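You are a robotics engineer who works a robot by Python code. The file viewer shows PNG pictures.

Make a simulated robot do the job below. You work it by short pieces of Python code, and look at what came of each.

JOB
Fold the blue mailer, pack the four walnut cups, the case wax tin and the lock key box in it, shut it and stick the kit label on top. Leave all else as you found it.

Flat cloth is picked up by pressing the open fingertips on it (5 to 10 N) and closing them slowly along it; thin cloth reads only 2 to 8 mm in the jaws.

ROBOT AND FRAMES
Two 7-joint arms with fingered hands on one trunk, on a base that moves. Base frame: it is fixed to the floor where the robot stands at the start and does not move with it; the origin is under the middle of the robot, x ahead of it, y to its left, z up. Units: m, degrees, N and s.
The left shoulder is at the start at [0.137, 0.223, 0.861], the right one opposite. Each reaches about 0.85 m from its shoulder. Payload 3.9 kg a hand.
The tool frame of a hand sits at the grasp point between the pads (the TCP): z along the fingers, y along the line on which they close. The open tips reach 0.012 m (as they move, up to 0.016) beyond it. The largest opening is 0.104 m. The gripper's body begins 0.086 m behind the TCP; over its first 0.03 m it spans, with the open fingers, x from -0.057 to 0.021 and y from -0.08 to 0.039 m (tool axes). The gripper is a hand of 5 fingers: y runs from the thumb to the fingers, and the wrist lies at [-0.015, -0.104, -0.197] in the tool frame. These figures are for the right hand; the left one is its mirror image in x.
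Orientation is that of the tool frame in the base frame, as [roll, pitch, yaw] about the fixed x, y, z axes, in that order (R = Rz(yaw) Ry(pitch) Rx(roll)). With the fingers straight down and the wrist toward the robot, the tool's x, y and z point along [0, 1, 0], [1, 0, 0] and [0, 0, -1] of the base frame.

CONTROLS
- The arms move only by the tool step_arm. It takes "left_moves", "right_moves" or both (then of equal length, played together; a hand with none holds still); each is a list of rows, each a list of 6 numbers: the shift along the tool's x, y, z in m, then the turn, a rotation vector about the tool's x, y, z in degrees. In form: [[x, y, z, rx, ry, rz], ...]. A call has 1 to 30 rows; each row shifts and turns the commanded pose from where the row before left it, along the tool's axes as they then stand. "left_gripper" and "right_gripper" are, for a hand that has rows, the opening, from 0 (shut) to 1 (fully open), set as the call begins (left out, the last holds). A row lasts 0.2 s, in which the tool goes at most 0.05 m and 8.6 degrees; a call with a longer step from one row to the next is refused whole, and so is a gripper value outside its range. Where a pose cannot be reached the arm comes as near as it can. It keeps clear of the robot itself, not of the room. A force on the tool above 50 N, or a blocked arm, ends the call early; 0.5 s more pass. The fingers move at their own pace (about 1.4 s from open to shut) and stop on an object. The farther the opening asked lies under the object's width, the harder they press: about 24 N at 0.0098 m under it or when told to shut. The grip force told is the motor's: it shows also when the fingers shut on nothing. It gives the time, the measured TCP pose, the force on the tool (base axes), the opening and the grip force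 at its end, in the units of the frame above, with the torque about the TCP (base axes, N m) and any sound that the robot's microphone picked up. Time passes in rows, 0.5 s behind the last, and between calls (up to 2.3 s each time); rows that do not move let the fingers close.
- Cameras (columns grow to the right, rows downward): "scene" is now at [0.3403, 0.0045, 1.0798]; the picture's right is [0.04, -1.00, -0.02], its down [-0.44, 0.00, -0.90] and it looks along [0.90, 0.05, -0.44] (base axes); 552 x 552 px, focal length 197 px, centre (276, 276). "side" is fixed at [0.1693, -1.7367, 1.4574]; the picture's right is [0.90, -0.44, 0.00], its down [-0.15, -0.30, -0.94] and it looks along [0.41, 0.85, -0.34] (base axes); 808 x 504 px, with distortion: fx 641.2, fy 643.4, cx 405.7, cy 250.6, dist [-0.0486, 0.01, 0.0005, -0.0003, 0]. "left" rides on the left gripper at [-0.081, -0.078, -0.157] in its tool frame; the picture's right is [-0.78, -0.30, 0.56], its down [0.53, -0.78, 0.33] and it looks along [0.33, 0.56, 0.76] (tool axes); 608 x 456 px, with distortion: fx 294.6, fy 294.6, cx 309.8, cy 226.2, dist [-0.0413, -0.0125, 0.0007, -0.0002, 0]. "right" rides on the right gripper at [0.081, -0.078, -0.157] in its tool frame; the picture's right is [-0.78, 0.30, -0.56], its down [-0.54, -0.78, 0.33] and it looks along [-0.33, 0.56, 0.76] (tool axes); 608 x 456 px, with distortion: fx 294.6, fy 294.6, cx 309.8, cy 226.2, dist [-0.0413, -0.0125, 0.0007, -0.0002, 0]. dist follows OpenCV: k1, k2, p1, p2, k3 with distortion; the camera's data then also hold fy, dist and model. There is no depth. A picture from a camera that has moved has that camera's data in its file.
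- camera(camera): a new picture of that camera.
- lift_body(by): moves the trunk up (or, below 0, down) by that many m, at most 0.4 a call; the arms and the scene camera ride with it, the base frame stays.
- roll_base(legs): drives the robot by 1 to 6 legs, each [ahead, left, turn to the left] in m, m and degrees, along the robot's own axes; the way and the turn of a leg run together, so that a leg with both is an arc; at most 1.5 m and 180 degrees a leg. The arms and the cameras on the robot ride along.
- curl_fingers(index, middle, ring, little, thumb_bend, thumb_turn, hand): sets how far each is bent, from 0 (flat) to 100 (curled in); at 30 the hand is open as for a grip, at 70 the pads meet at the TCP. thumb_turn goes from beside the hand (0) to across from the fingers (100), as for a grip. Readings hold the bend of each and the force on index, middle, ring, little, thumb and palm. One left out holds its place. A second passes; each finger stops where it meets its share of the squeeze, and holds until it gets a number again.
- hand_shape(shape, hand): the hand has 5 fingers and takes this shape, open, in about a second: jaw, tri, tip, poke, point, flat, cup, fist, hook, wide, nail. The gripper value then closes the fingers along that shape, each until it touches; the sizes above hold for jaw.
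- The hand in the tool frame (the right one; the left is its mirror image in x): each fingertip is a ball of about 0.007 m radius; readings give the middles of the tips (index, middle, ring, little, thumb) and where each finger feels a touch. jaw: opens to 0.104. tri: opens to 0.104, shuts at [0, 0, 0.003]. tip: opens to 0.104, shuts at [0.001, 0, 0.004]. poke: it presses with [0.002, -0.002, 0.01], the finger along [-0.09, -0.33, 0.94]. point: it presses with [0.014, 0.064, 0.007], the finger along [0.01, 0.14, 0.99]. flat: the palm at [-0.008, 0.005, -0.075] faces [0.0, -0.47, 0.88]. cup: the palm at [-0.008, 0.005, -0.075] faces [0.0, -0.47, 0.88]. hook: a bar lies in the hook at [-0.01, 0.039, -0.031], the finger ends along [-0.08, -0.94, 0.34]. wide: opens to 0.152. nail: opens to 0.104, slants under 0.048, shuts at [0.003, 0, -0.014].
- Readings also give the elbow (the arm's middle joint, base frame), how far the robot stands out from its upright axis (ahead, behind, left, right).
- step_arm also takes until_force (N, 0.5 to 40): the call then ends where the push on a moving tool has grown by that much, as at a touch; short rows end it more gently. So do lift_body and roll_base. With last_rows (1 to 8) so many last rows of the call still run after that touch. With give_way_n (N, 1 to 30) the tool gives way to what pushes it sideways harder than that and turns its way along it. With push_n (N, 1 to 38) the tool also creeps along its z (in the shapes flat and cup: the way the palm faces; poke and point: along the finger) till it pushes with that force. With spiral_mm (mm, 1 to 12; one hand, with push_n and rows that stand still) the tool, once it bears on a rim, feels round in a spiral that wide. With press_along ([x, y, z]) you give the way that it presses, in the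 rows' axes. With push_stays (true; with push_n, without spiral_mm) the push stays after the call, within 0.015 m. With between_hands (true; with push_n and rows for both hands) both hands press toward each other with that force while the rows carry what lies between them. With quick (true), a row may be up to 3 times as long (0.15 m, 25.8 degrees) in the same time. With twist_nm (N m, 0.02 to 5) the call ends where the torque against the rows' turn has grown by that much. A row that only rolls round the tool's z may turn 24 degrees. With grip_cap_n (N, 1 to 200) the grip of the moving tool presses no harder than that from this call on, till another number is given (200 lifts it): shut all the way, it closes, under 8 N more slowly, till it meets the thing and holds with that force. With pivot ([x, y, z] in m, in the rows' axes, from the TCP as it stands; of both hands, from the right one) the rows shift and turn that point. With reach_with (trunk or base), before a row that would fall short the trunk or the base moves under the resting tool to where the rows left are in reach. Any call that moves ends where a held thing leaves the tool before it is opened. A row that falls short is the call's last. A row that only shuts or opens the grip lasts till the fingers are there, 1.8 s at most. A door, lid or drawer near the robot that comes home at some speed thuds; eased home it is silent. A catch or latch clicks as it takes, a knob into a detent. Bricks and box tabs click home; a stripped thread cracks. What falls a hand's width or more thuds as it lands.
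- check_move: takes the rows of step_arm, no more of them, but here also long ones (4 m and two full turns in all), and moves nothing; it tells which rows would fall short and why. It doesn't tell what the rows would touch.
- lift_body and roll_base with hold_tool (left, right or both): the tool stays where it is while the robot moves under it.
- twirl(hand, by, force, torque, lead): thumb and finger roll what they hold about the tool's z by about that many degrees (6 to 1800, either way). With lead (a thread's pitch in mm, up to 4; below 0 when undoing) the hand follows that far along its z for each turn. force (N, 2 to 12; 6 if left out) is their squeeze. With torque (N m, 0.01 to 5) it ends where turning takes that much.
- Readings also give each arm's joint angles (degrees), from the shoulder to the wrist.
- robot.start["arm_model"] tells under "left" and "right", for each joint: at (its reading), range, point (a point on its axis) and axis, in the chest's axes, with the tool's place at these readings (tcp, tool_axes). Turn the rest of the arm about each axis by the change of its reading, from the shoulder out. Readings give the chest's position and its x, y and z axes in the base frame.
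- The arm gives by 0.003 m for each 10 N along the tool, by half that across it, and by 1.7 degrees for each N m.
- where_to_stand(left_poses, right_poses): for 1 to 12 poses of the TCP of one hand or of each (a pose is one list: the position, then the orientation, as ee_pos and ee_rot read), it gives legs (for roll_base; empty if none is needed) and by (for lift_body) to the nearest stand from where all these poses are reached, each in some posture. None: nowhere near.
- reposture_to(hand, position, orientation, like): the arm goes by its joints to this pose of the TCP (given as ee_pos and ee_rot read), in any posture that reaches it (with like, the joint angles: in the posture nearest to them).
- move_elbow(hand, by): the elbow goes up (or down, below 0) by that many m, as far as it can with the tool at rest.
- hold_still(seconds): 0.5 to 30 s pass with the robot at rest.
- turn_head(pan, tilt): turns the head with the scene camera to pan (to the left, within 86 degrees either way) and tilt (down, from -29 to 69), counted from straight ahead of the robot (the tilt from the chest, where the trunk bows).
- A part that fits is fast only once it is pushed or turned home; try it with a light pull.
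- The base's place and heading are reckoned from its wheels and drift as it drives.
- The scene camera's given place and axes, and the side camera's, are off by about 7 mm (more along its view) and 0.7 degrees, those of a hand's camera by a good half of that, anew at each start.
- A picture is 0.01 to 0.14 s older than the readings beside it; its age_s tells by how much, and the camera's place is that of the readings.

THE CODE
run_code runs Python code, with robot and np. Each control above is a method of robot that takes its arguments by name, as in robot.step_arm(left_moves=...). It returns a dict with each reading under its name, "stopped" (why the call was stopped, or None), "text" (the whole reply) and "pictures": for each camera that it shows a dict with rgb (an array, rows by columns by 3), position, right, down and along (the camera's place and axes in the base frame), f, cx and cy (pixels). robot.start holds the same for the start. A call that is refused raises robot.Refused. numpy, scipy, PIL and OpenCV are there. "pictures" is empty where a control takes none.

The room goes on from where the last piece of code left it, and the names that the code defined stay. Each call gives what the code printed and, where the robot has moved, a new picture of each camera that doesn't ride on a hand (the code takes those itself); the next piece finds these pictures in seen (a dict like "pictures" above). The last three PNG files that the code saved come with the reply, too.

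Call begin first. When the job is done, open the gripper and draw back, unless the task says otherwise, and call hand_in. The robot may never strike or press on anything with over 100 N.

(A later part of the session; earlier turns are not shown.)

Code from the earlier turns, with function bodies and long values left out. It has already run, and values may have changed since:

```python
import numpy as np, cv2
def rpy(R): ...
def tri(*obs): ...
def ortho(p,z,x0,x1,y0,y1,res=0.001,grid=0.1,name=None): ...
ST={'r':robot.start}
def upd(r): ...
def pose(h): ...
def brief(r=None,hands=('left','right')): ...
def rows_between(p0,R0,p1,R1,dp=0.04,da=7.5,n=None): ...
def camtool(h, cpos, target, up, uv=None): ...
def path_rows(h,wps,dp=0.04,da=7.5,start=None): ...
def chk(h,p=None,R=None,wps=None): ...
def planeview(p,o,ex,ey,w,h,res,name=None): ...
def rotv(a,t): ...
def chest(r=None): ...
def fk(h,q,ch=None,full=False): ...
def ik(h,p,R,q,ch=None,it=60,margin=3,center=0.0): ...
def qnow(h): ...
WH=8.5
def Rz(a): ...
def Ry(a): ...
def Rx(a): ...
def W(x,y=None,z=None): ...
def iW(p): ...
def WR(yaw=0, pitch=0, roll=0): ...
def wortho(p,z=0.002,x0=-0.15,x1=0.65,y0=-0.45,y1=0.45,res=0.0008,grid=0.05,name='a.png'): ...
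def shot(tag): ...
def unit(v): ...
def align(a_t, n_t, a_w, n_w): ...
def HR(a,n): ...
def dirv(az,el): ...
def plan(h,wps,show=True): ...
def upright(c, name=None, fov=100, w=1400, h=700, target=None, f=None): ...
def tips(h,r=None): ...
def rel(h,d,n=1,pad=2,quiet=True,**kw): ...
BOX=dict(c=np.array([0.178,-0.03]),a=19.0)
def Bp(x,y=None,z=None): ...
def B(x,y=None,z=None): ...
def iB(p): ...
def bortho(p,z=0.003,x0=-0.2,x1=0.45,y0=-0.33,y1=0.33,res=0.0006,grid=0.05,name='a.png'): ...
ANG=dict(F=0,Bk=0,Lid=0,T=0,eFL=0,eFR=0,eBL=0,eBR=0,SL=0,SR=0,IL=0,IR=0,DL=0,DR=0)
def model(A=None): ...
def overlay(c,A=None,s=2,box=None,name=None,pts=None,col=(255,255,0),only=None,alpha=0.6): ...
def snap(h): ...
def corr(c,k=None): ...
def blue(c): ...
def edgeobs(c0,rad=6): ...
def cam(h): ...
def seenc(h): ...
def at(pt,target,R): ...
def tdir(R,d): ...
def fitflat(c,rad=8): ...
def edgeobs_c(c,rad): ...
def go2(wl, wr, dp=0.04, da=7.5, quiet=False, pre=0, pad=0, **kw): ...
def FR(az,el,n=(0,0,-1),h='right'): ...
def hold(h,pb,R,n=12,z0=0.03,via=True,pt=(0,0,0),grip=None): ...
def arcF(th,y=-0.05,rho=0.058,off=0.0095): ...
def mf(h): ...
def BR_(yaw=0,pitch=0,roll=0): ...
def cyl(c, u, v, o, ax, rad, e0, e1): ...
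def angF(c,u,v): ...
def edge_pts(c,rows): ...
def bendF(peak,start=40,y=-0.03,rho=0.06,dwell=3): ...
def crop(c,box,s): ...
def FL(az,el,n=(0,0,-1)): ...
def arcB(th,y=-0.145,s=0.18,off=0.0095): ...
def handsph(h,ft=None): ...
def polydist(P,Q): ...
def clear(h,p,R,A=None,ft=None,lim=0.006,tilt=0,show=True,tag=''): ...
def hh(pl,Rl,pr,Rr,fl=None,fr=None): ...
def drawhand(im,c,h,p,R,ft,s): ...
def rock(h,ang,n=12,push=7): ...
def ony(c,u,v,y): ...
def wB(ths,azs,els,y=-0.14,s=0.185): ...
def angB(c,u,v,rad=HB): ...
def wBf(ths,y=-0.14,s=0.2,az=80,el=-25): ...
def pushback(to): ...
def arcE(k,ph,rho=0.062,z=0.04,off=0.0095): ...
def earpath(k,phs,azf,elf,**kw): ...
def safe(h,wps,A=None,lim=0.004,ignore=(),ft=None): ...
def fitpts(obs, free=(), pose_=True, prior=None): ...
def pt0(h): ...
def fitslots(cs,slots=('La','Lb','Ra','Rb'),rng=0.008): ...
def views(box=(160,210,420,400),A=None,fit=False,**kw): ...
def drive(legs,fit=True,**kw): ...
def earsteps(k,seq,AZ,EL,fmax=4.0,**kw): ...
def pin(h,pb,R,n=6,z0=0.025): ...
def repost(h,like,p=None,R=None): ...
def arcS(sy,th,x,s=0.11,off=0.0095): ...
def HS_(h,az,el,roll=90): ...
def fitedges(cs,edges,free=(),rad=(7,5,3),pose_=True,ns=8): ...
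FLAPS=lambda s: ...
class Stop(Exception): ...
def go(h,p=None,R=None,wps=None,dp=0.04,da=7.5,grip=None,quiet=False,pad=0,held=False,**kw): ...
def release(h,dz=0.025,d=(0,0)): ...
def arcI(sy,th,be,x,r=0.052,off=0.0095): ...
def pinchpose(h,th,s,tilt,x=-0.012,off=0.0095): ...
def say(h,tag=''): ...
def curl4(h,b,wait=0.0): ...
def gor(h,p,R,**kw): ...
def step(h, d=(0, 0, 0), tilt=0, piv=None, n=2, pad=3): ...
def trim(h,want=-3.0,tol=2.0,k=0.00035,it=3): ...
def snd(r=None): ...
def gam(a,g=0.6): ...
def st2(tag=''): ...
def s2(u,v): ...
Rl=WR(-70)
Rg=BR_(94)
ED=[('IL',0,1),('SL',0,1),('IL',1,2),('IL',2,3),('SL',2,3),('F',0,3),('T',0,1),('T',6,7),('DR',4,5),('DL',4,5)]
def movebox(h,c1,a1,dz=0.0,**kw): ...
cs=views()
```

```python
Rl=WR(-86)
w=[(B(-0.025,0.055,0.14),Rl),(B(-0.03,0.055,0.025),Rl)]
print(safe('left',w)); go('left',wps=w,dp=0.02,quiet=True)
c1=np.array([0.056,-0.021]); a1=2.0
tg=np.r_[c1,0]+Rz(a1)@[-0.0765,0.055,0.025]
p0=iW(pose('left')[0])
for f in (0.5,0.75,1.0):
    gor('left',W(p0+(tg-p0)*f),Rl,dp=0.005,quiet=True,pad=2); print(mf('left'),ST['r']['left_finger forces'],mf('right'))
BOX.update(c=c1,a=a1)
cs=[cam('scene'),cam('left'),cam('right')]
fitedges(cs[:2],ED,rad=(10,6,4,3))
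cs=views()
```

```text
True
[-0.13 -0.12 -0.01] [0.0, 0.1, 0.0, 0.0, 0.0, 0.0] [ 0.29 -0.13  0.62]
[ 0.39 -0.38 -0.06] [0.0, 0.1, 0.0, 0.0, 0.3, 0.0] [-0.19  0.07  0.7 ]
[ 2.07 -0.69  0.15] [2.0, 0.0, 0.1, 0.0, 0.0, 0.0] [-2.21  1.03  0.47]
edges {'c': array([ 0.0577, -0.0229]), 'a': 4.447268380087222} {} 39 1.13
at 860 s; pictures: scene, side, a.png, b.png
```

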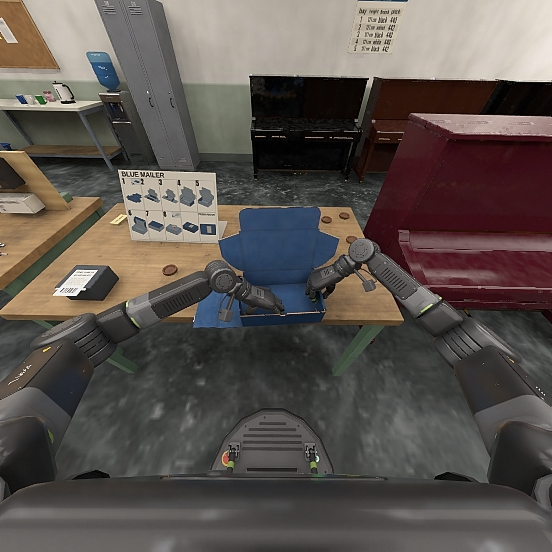

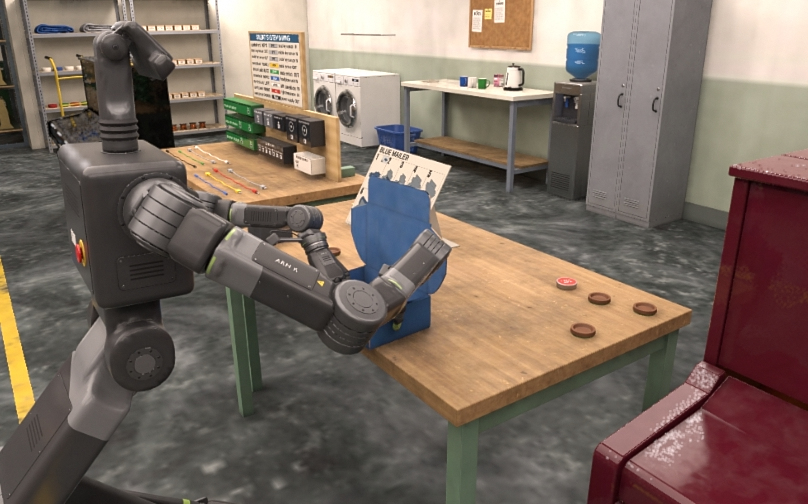

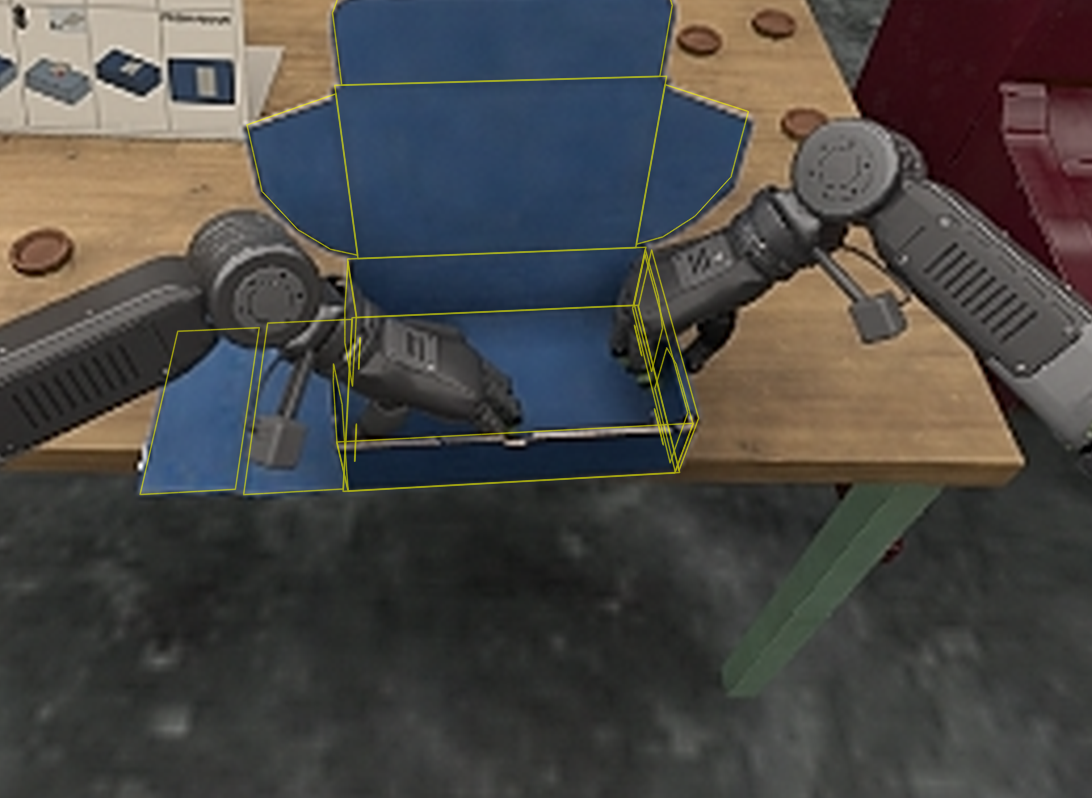

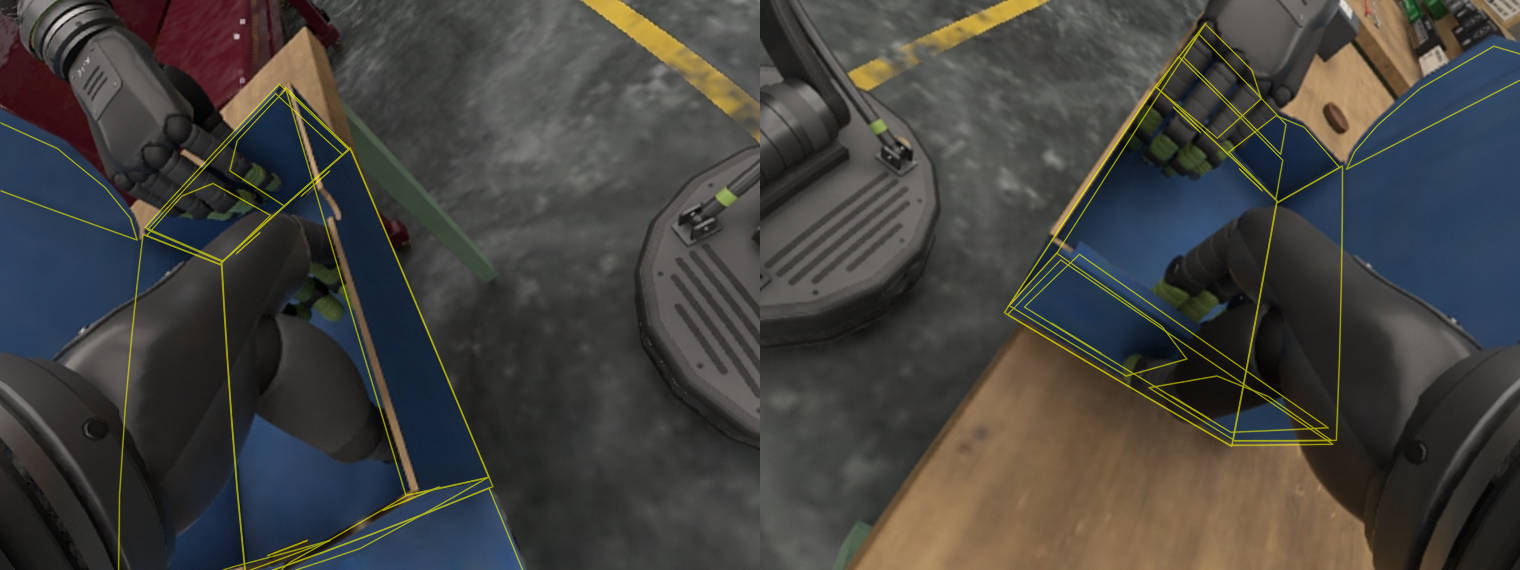

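```python
r=upd(robot.step_arm(right_moves=[[0.0]*6]*5,right_gripper=0.45,grip_cap_n=200)); say('right')
pl,Rl=pose('left'); pr,Rr=pose('right')
go2([(pl+Rz(WH)@[0.025,0,0.005],None),(pl+Rz(WH)@[0.025,0,0.13],None),(W(-0.05,0.22,0.17),WR(-60))],[(None,None),(pr+[0,0,0.1],None),(B(-0.015,-0.06,0.14),BR_(85,0.7))],dp=0.025,quiet=True)
print(snd())
upd(robot.step_arm(right_moves=[[0.0]*6]*2,right_gripper=0.66))
pt0('left')
cs=[cam('scene'),cam('left'),cam('right')]
fitedges(cs,ED+[('F',1,2),('eFL',3,4),('eBL',3,4),('eFL',1,2),('eBL',1,2)],free=('F','eFL','eBL','Bk'),rad=(8,5,3))
cs=views()
```

```text
[-0.44  0.18  0.09] [0.1, 0.0, 0.0, 0.1, 0.0, 0.0] thumb [-0.019  -0.1591  0.0384] mid [-0.0093 -0.0964  0.0371] [52.0, 52.0, 52.0, 52.0] other [ 0.6  -0.09  0.01] []
[]
left [[-0.0112, 0.0958, -0.0221], [0.0099, -0.0068, -0.0583], [0.0254, -0.0098, -0.0624], [0.0374, -0.0099, -0.0674], [-0.0224, 0.0357, -0.0355]]
edges {'c': array([ 0.0534, -0.0221]), 'a': 4.556757405973068} {'F': 87.0, 'eFL': 84.0, 'eBL': 88.3, 'Bk': 89.0} 105 0.81
at 871 s; pictures: scene, side, a.png, b.png
```

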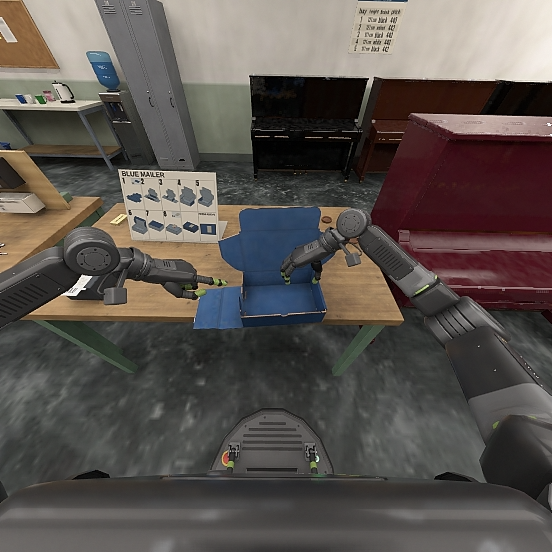

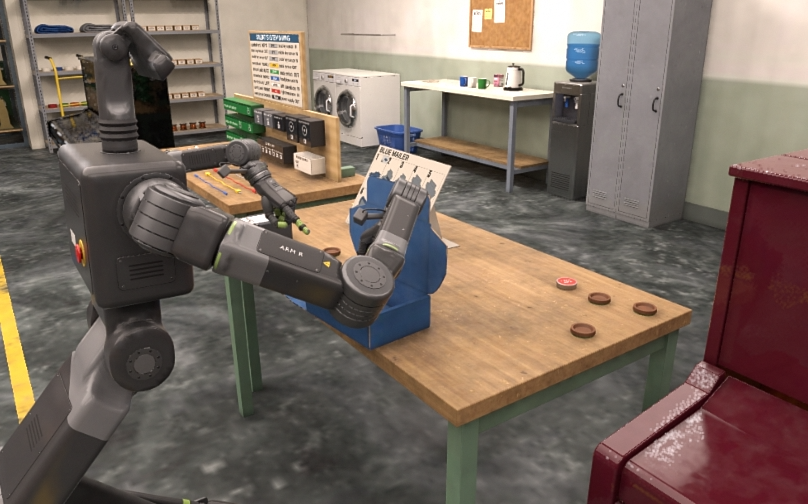

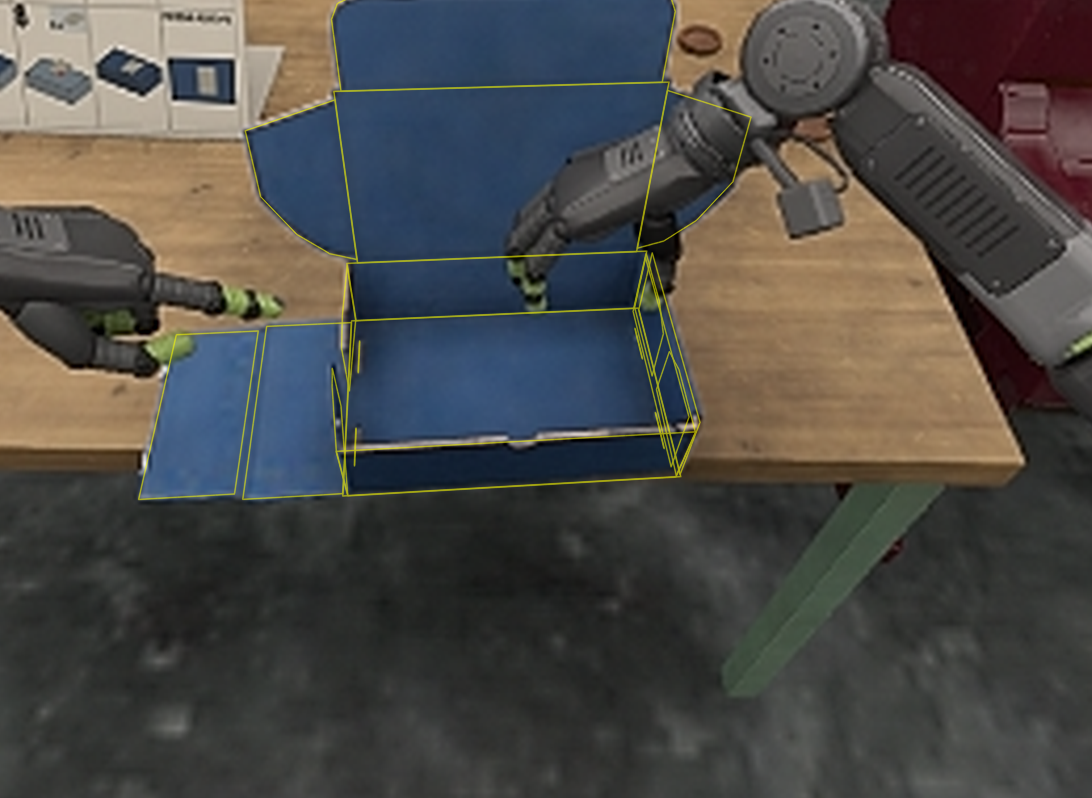

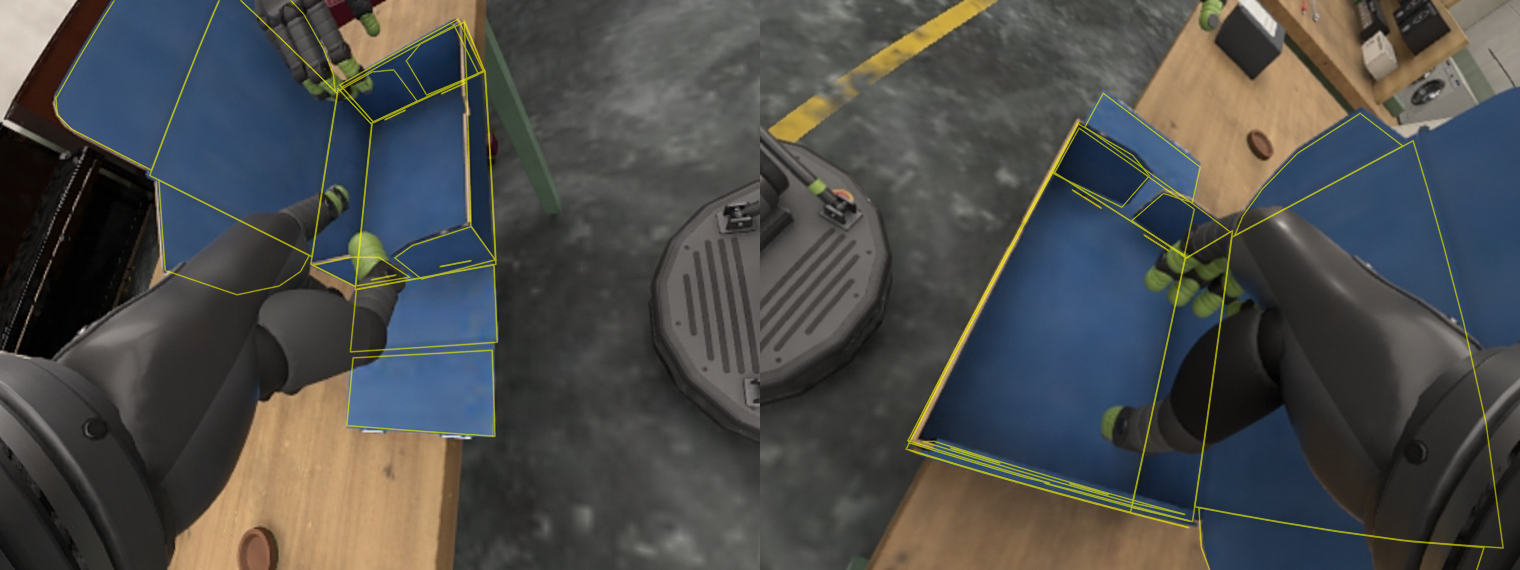

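```python
IL0=np.array([-0.0112,0.0958,-0.0228])
hold('right',(-0.012,-0.05),BR_(84,0.7),22,via=False)
R=HS_('left',62,-12,75)
xs=(-0.022-BOX['c'][0]+0.244*np.sin(np.radians(BOX['a'])))
P0=arcS(1,0,xs,0.11); P0[2]=-0.03; print(xs,P0)
w=[(at(IL0,[-0.09,0.2,0.10],R),R),(at(IL0,[-0.095,P0[1],-0.03],R),R),(at(IL0,P0,R),R)]
print(safe('left',w)); plan('left',w); t=chk('left',wps=w+[(at(IL0,arcS(1,th,xs),R),R) for th in (0,45,90)])
if 'every row' in t:
    go('left',wps=w,dp=0.025)
    print(tips('left')[0],P0,qnow('left'))
cs=views()
```

```text
t=875.3 stopped=None
 R p=[0.6901, -0.4701, 0.7954] rot=[179.5, 0.4, -173.4] F=[-1.9, -0.9, 21.3] w=0.0702 gf=2.2 ff=[4.9, 1.0, 0.0, 0.0, 15.5, 0.0]
  right joints allow a turn about the tool's z of: [160.0, -120.0]
[[0.0428, -0.0294, 0.0112], [0.06, -0.0294, 0.0108], [0.0762, -0.0293, 0.0154], [0.0907, -0.0285, 0.0278], [0.0447, -0.114, 0.011]]
-0.05602865431269242 [-0.0218  0.2167 -0.03  ]
True
 q [-35.  71.  -3. 117. 157. -34. -40.] err 0.000 elbow [-0.48   0.531  0.284] wrist [-0.245  0.415  0.133]
 q [-18.  55. -21.  91. 149. -47. -48.] err 0.000 elbow [-0.481  0.485  0.192] wrist [-0.25   0.432  0.003]
 q [ -1.  51. -28.  82. 145. -50. -40.] err 0.000 elbow [-0.427  0.471  0.168] wrist [-0.177  0.432  0.003]
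every row is in reach
left fingertips at the last pose, as now bent (base frame): [[0.605, -0.294, 0.893], [0.505, -0.246, 0.882], [0.503, -0.237, 0.869], [0.504, -0.228, 0.86], [0.545, -0.283, 0.906]]
t=881.6 stopped=None
 L p=[0.4829, -0.2057, 0.7289] rot=[178.0, 69.7, 83.1] F=[0.5, -0.7, -0.4] w=0.0492 gf=0.0 ff=[0.0, 0.0, 0.1, 0.0, 0.0, 0.0]
  left joints allow a turn about the tool's z of: [70.0, -190.0]
[-0.0186  0.2188 -0.0295] [-0.0218  0.2167 -0.03  ] [ -7.8  29.    4.1  81.9 109.1 -69.4 -24.1]
at 882 s; pictures: scene, side, a.png, b.png
```

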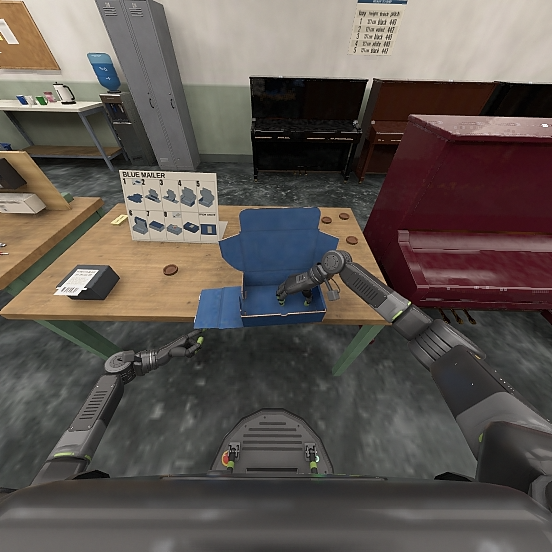

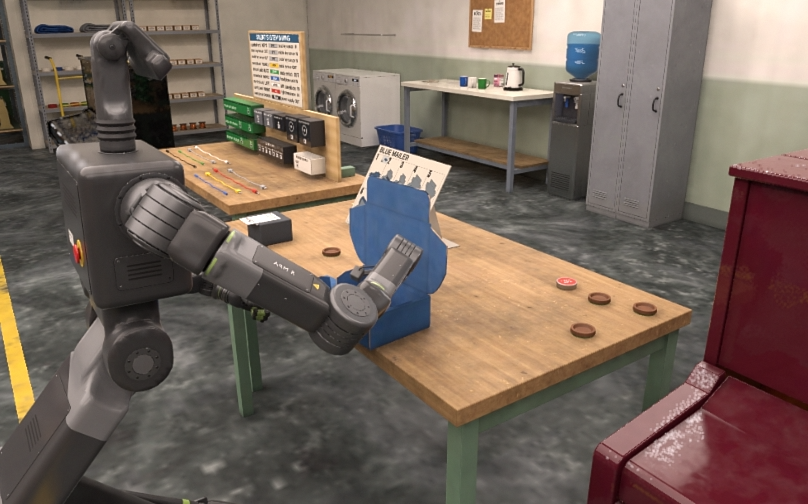

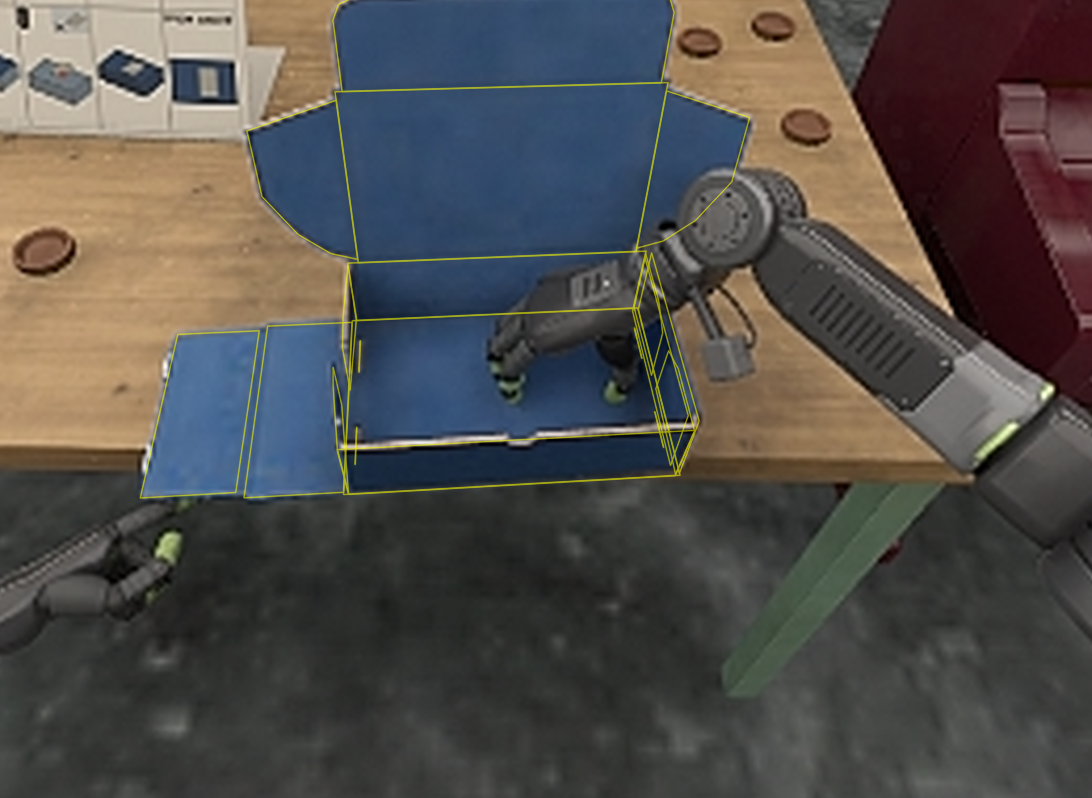

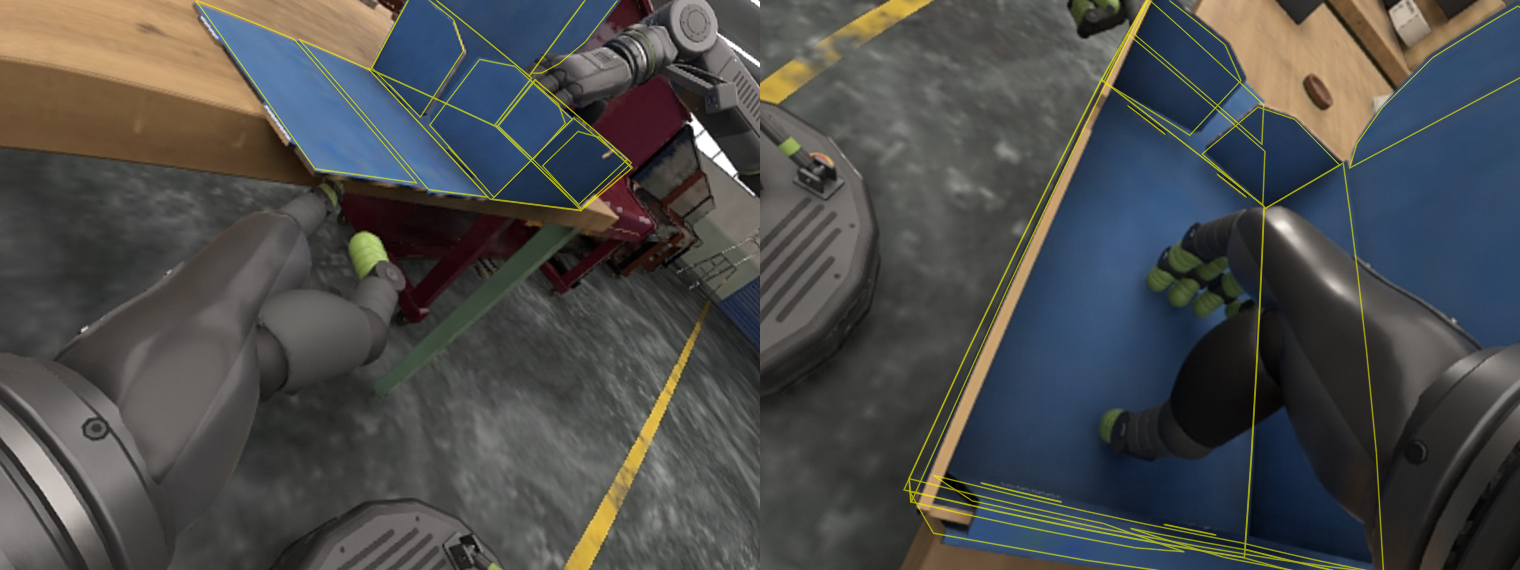

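```python
R=HS_('left',62,-12,75)
for th,x,s in ((0,xs-0.002,0.11),(15,xs,0.11),(30,-0.05,0.11),(45,-0.042,0.11),(58,-0.035,0.11),(70,-0.03,0.112),(82,-0.03,0.115),(90,-0.03,0.12)):
    gor('left',at(IL0,arcS(1,th,x,s),R),R,dp=0.008,quiet=True,pad=3)
    print(th,mf('left'),iB(W(tips('left')[0])).round(4),ST['r']['left_finger forces'][0],mf('right'),qnow('left').round(),snd())
    if np.linalg.norm(mf('left'))>5: break
cs=views(A={'SL':82,'IL':14})
seqL=[(15,62,-20,75),(35,65,-30,70),(55,68,-40,60),(75,70,-50,50),(95,72,-56,40),(115,74,-62,30),(130,76,-68,20)]
w=[]; pr,Rr=pose('right')
for be,az,el,ro in seqL:
    Rq=HS_('left',az,el,ro); pq=at(IL0,arcI(1,90,be,-0.025),Rq); w.append((pq,Rq))
    clear('left',pq,Rq,{'SL':90,'IL':be},tag=(be,hh(pq,Rq,pr,Rr)))
plan('left',w); chk('left',wps=w)
```

```text
0 [-0.04  0.44 -0.17] [-0.0495  0.2505 -0.0037] 0.4 [-0.39 -0.77 20.97] [-10.  30.   5.  87. 109. -68. -20.] []
15 [-0.15 -0.09 -0.99] [-0.0511  0.2453  0.0226] 1.0 [-1.23 -0.39 20.88] [-11.  32.   6.  93. 109. -67. -15.] []
30 [-0.28  0.89 -1.48] [-0.0428  0.2413  0.0527] 1.2 [-0.91 -0.61 21.25] [-11.  34.   6.  98. 110. -65. -10.] []
45 [ 0.11  0.46 -1.27] [-0.0304  0.2264  0.0818] 1.0 [-1.08 -0.32 20.93] [-10.  35.   5. 102. 108. -63.  -4.] []
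58 [ 0.24  0.87 -0.88] [-0.0304  0.2013  0.0987] 1.4 [-0.83 -0.81 20.97] [ -8.  36.   3. 106. 105. -60.   0.] []
70 [-0.26  0.99 -0.42] [-0.0255  0.1829  0.1111] 1.0 [-0.67 -0.66 20.98] [ -6.  36.   1. 108. 103. -59.   5.] []
82 [-0.16  0.87 -0.33] [-0.0196  0.1687  0.1135] 0.8 [-0.8  -0.35 20.76] [ -4.  35.  -2. 112.  99. -56.  10.] []
90 [-0.1   0.83 -0.17] [-0.0255  0.1449  0.1313] 0.9 [-0.69  0.02 21.06] [ -3.  34.  -4. 113.  97. -55.  13.] []
(15, (132, 'indextip', 'palm')) ['IL-indextip 3']
(35, (111, 'indextip', 'palm')) ['IL-indextip 4']
(55, (89, 'indextip', 'palm')) ['IL-indextip 5']
(75, (72, 'indextip', 'palm')) []
(95, (62, 'indextip', 'palm')) []
(115, (58, 'indextip', 'middle')) []
(130, (60, 'indextip', 'middle')) ['IL-thumbtip 4']
 q [  4.  40.  -9. 119.  86. -56.  32.] err 0.000 elbow [-0.401  0.429  0.129] wrist [-0.133  0.313  0.207]
 q [ 15.  42. -17. 119.  79. -65.  39.] err 0.000 elbow [-0.356  0.437  0.145] wrist [-0.111  0.29   0.245]
 q [ 27.  42. -26. 117.  75. -75.  36.] err 0.000 elbow [-0.309  0.432  0.161] wrist [-0.085  0.262  0.273]
 q [ 37.  39. -34. 114.  71. -84.  32.] err 0.000 elbow [-0.267  0.419  0.176] wrist [-0.061  0.23   0.293]
 q [ 42.  37. -40. 109.  68. -88.  22.] err 0.000 elbow [-0.244  0.409  0.185] wrist [-0.042  0.21   0.293]
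 q [ 47.  35. -45. 105.  66. -92.  11.] err 0.000 elbow [-0.225  0.399  0.195] wrist [-0.024  0.193  0.291]
 q [ 52.  33. -50. 101.  65. -95.  -0.] err 0.000 elbow [-0.207  0.389  0.208] wrist [-0.007  0.177  0.292]
every row is in reach
left fingertips at the last pose, as now bent (base frame): [[0.645, -0.353, 0.838], [0.608, -0.272, 0.907], [0.618, -0.26, 0.91], [0.628, -0.253, 0.913], [0.604, -0.319, 0.872]]
at 897 s; pictures: scene, side, a.png, b.png
```

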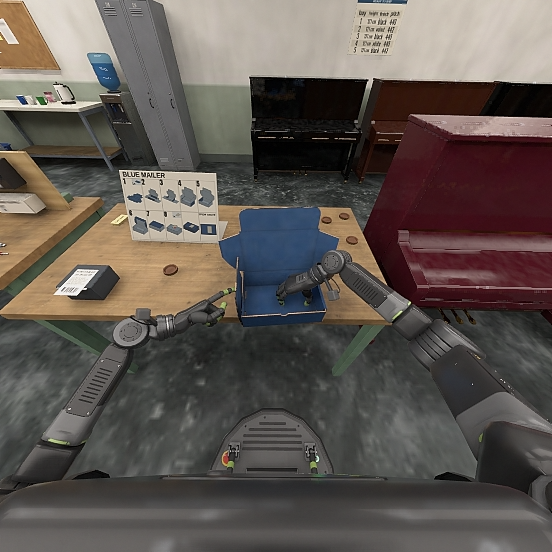

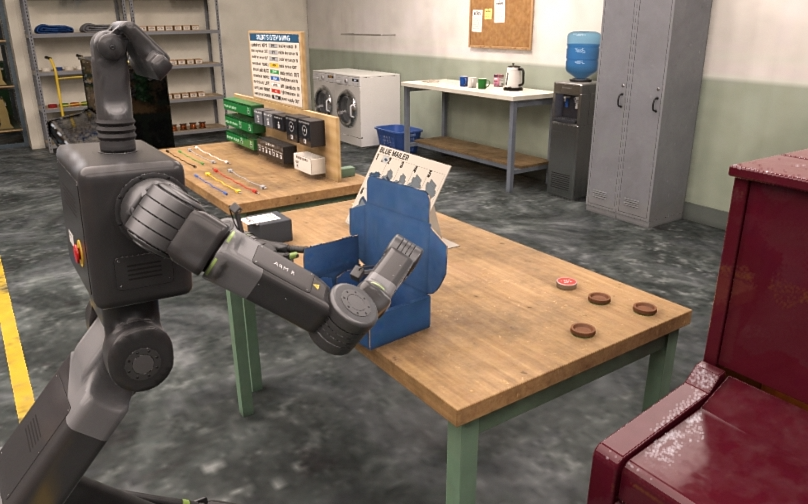

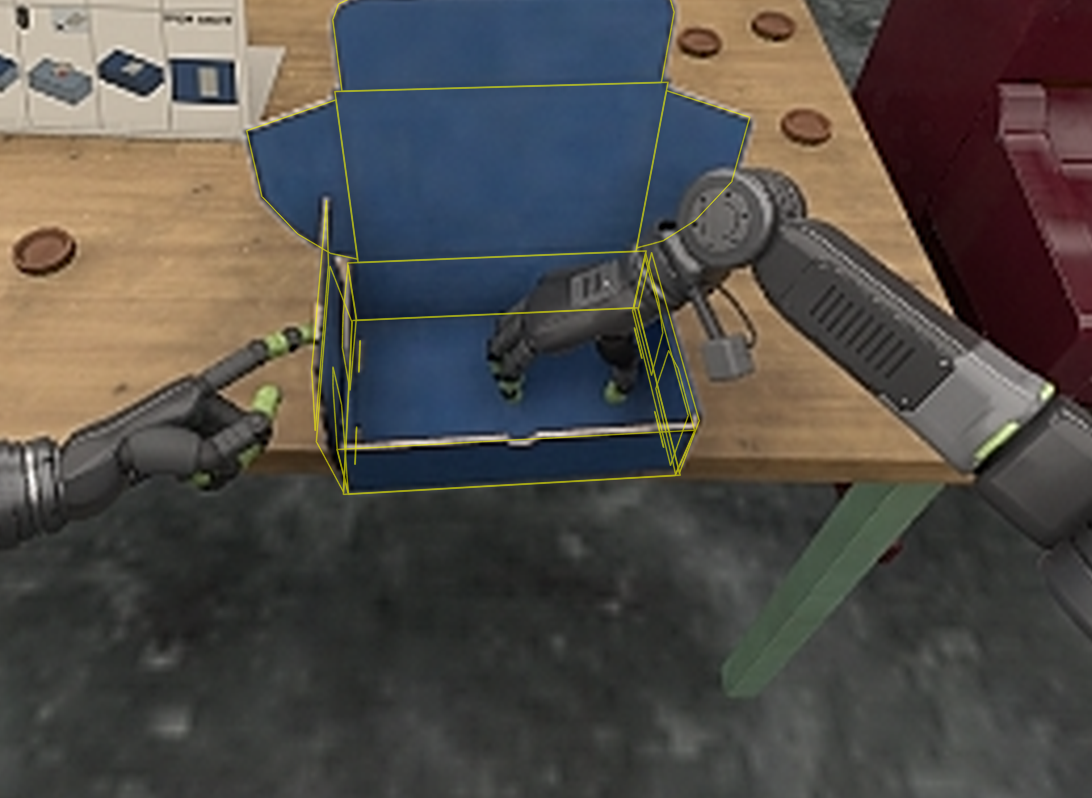

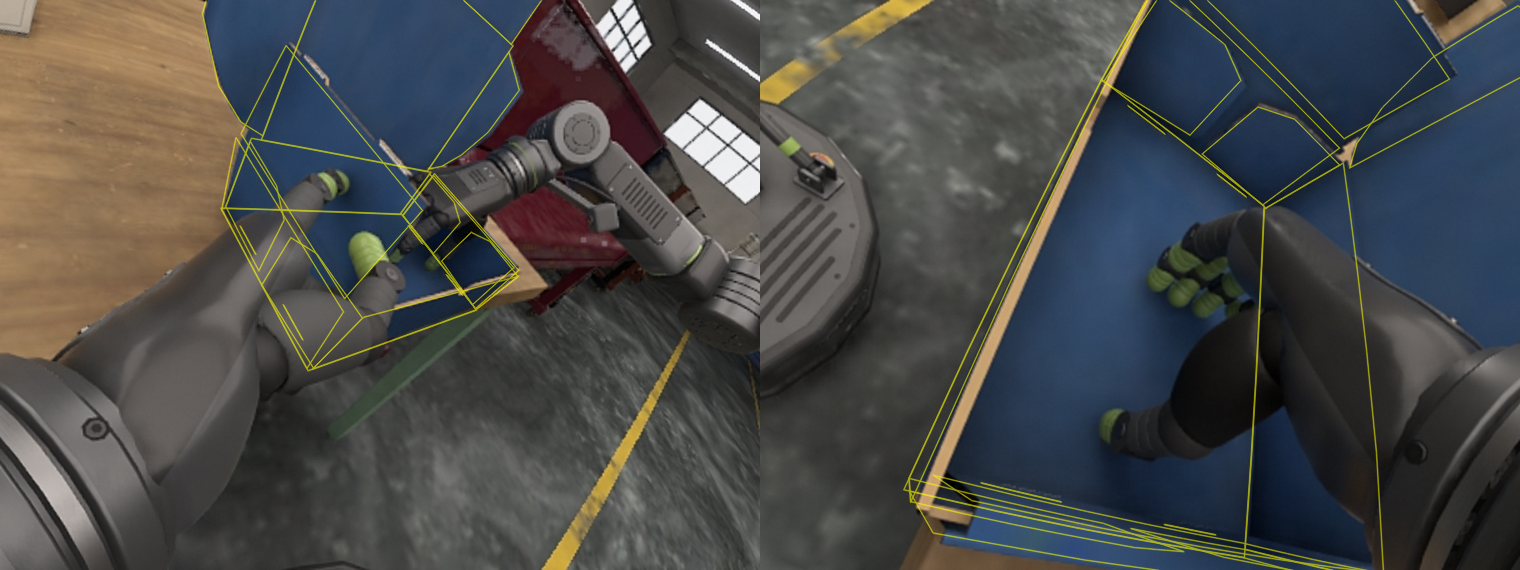

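```python
for (be,az,el,ro),(pq,Rq) in zip(seqL,w):
    gor('left',pq,Rq,dp=0.006,da=4,quiet=True,pad=3)
    print(be,mf('left'),iB(W(tips('left')[0])).round(4),ST['r']['left_finger forces'],mf('right'),qnow('left').round(),snd())
    if np.linalg.norm(mf('left'))>6: break
cs=views(A={'SL':88,'IL':be-5})
```

```text
15 [-0.04  0.42  0.2 ] [-0.0162  0.1317  0.1484] [0.7, 0.0, 0.1, 0.0, 0.0, 0.0] [-1.1  -0.29 20.97] [  3.  39.  -8. 119.  86. -57.  31.] []
35 [0.02 1.48 1.12] [-0.0205  0.1099  0.1403] [1.3, 0.1, 0.1, 0.1, 0.0, 0.1] [-1.15 -0.43 21.34] [ 14.  42. -16. 120.  78. -66.  39.] []
55 [0.29 1.47 2.15] [-0.023   0.0989  0.1211] [2.9, 0.1, 0.0, 0.0, 0.0, 0.0] [-1.13 -0.39 21.08] [ 26.  41. -25. 118.  74. -75.  36.] []
75 [-0.67  0.78  1.72] [-0.0172  0.075   0.1155] [1.3, 0.1, 0.0, 0.1, 0.1, 0.0] [-1.17 -0.34 21.55] [ 36.  38. -34. 114.  70. -85.  32.] []
95 [-0.34  0.11  1.94] [-0.024   0.0723  0.0934] [2.2, 0.1, 0.0, 0.1, 0.0, 0.1] [-1.56 -0.12 21.64] [ 42.  37. -39. 110.  68. -89.  22.] []
115 [ 0.06 -0.63  1.99] [-0.0183  0.0757  0.0707] [2.6, 0.0, 0.1, 0.0, 0.0, 0.1] [-1.76 -0.11 21.69] [ 46.  35. -44. 106.  66. -92.  10.] []
130 [ 0.97 -1.57  2.33] [-0.0263  0.0775  0.0575] [1.5, 0.0, 0.0, 0.1, 0.0, 0.1] [-1.9  -0.19 21.89] [ 51.  34. -49. 102.  64. -95.   0.] []
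at 913 s; pictures: scene, side, a.png, b.png
```

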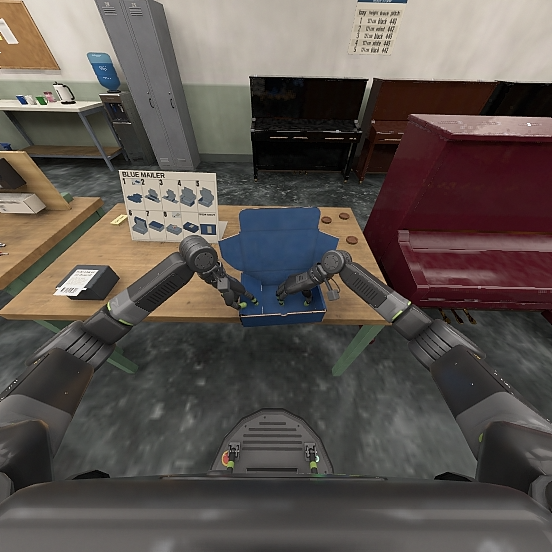

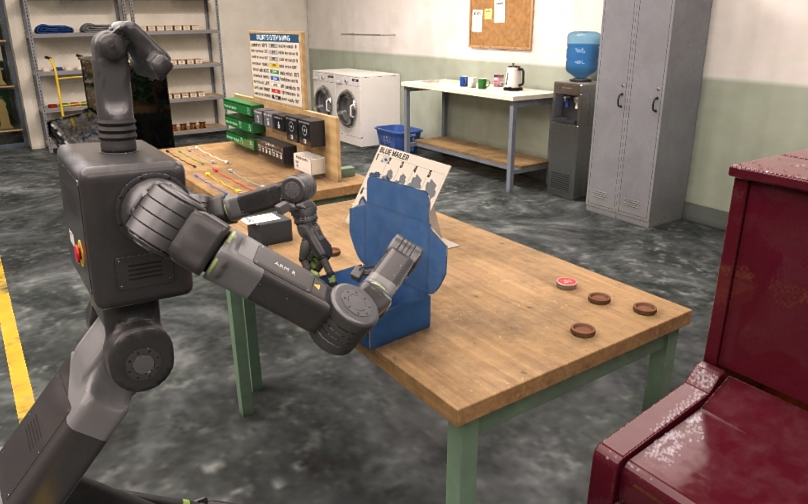

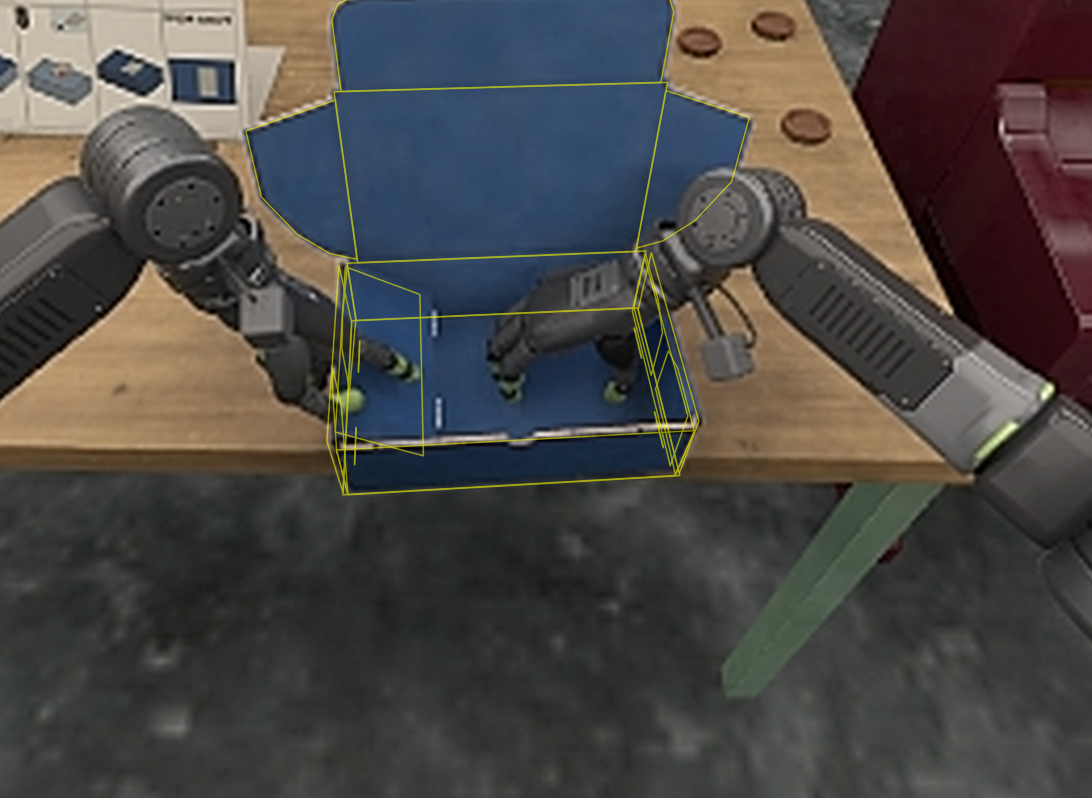

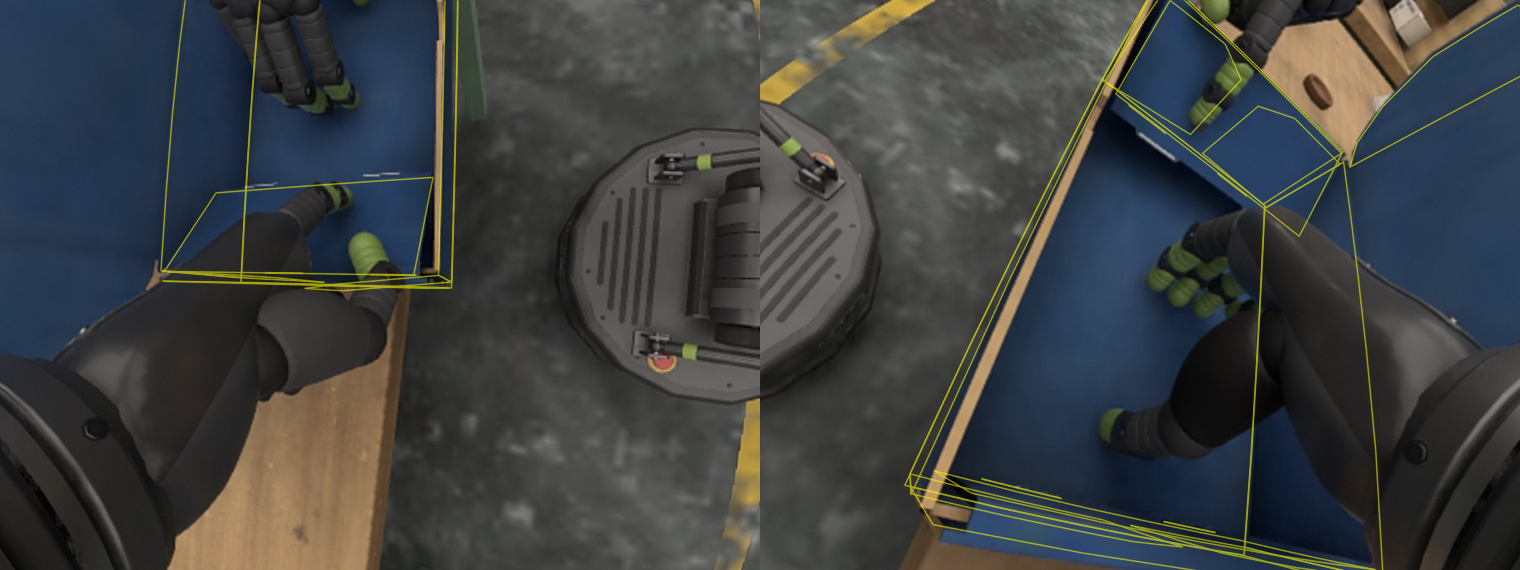

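```python
w=[]
for be,az,el,ro in [(115,74,-62,30),(90,74,-56,30),(60,74,-50,30)]:
    Rq=HS_('left',az,el,ro); w.append((at(IL0,arcI(1,90,be,-0.025,r=0.055),Rq),Rq))
w.append((at(IL0,Bp(-0.03,0.13,0.19),Rq),Rq))
go('left',wps=w,dp=0.01,da=5,quiet=True)
ANG.update(SL=68,IL=90,eFL=90,eBL=90)
RPL=BR_(-90,15); pA=B(-0.015,0.185,0.17)
print(safe('left',[(pA,RPL)])); go('left',pA,RPL,quiet=True)
upd(robot.hand_shape(shape='jaw',hand='left'))
r=upd(robot.step_arm(left_moves=[[0.0]*6]*7,left_gripper=0.1)); print(r['left_fingertips'])
curl4('left',40,0.5); r=curl4('left',12,0.8); print(r['left_fingertips'],qnow('left'))
cs=views()
```

```text
True
[[-0.0057, 0.0115, 0.0041], [0.0111, 0.0131, 0.0041], [0.0265, 0.0129, -0.0002], [0.0426, 0.0153, -0.0123], [-0.0004, -0.0134, 0.0029]]
[[-0.009, 0.0775, -0.0068], [0.0109, 0.0885, -0.0064], [0.0298, 0.0848, -0.0122], [0.0476, 0.0647, -0.025], [-0.0004, -0.0134, 0.0029]] [ 46.5  37.3 -25.7  92.4  95.3 -86.6 -51.1]
at 927 s; pictures: scene, side, a.png, b.png
```

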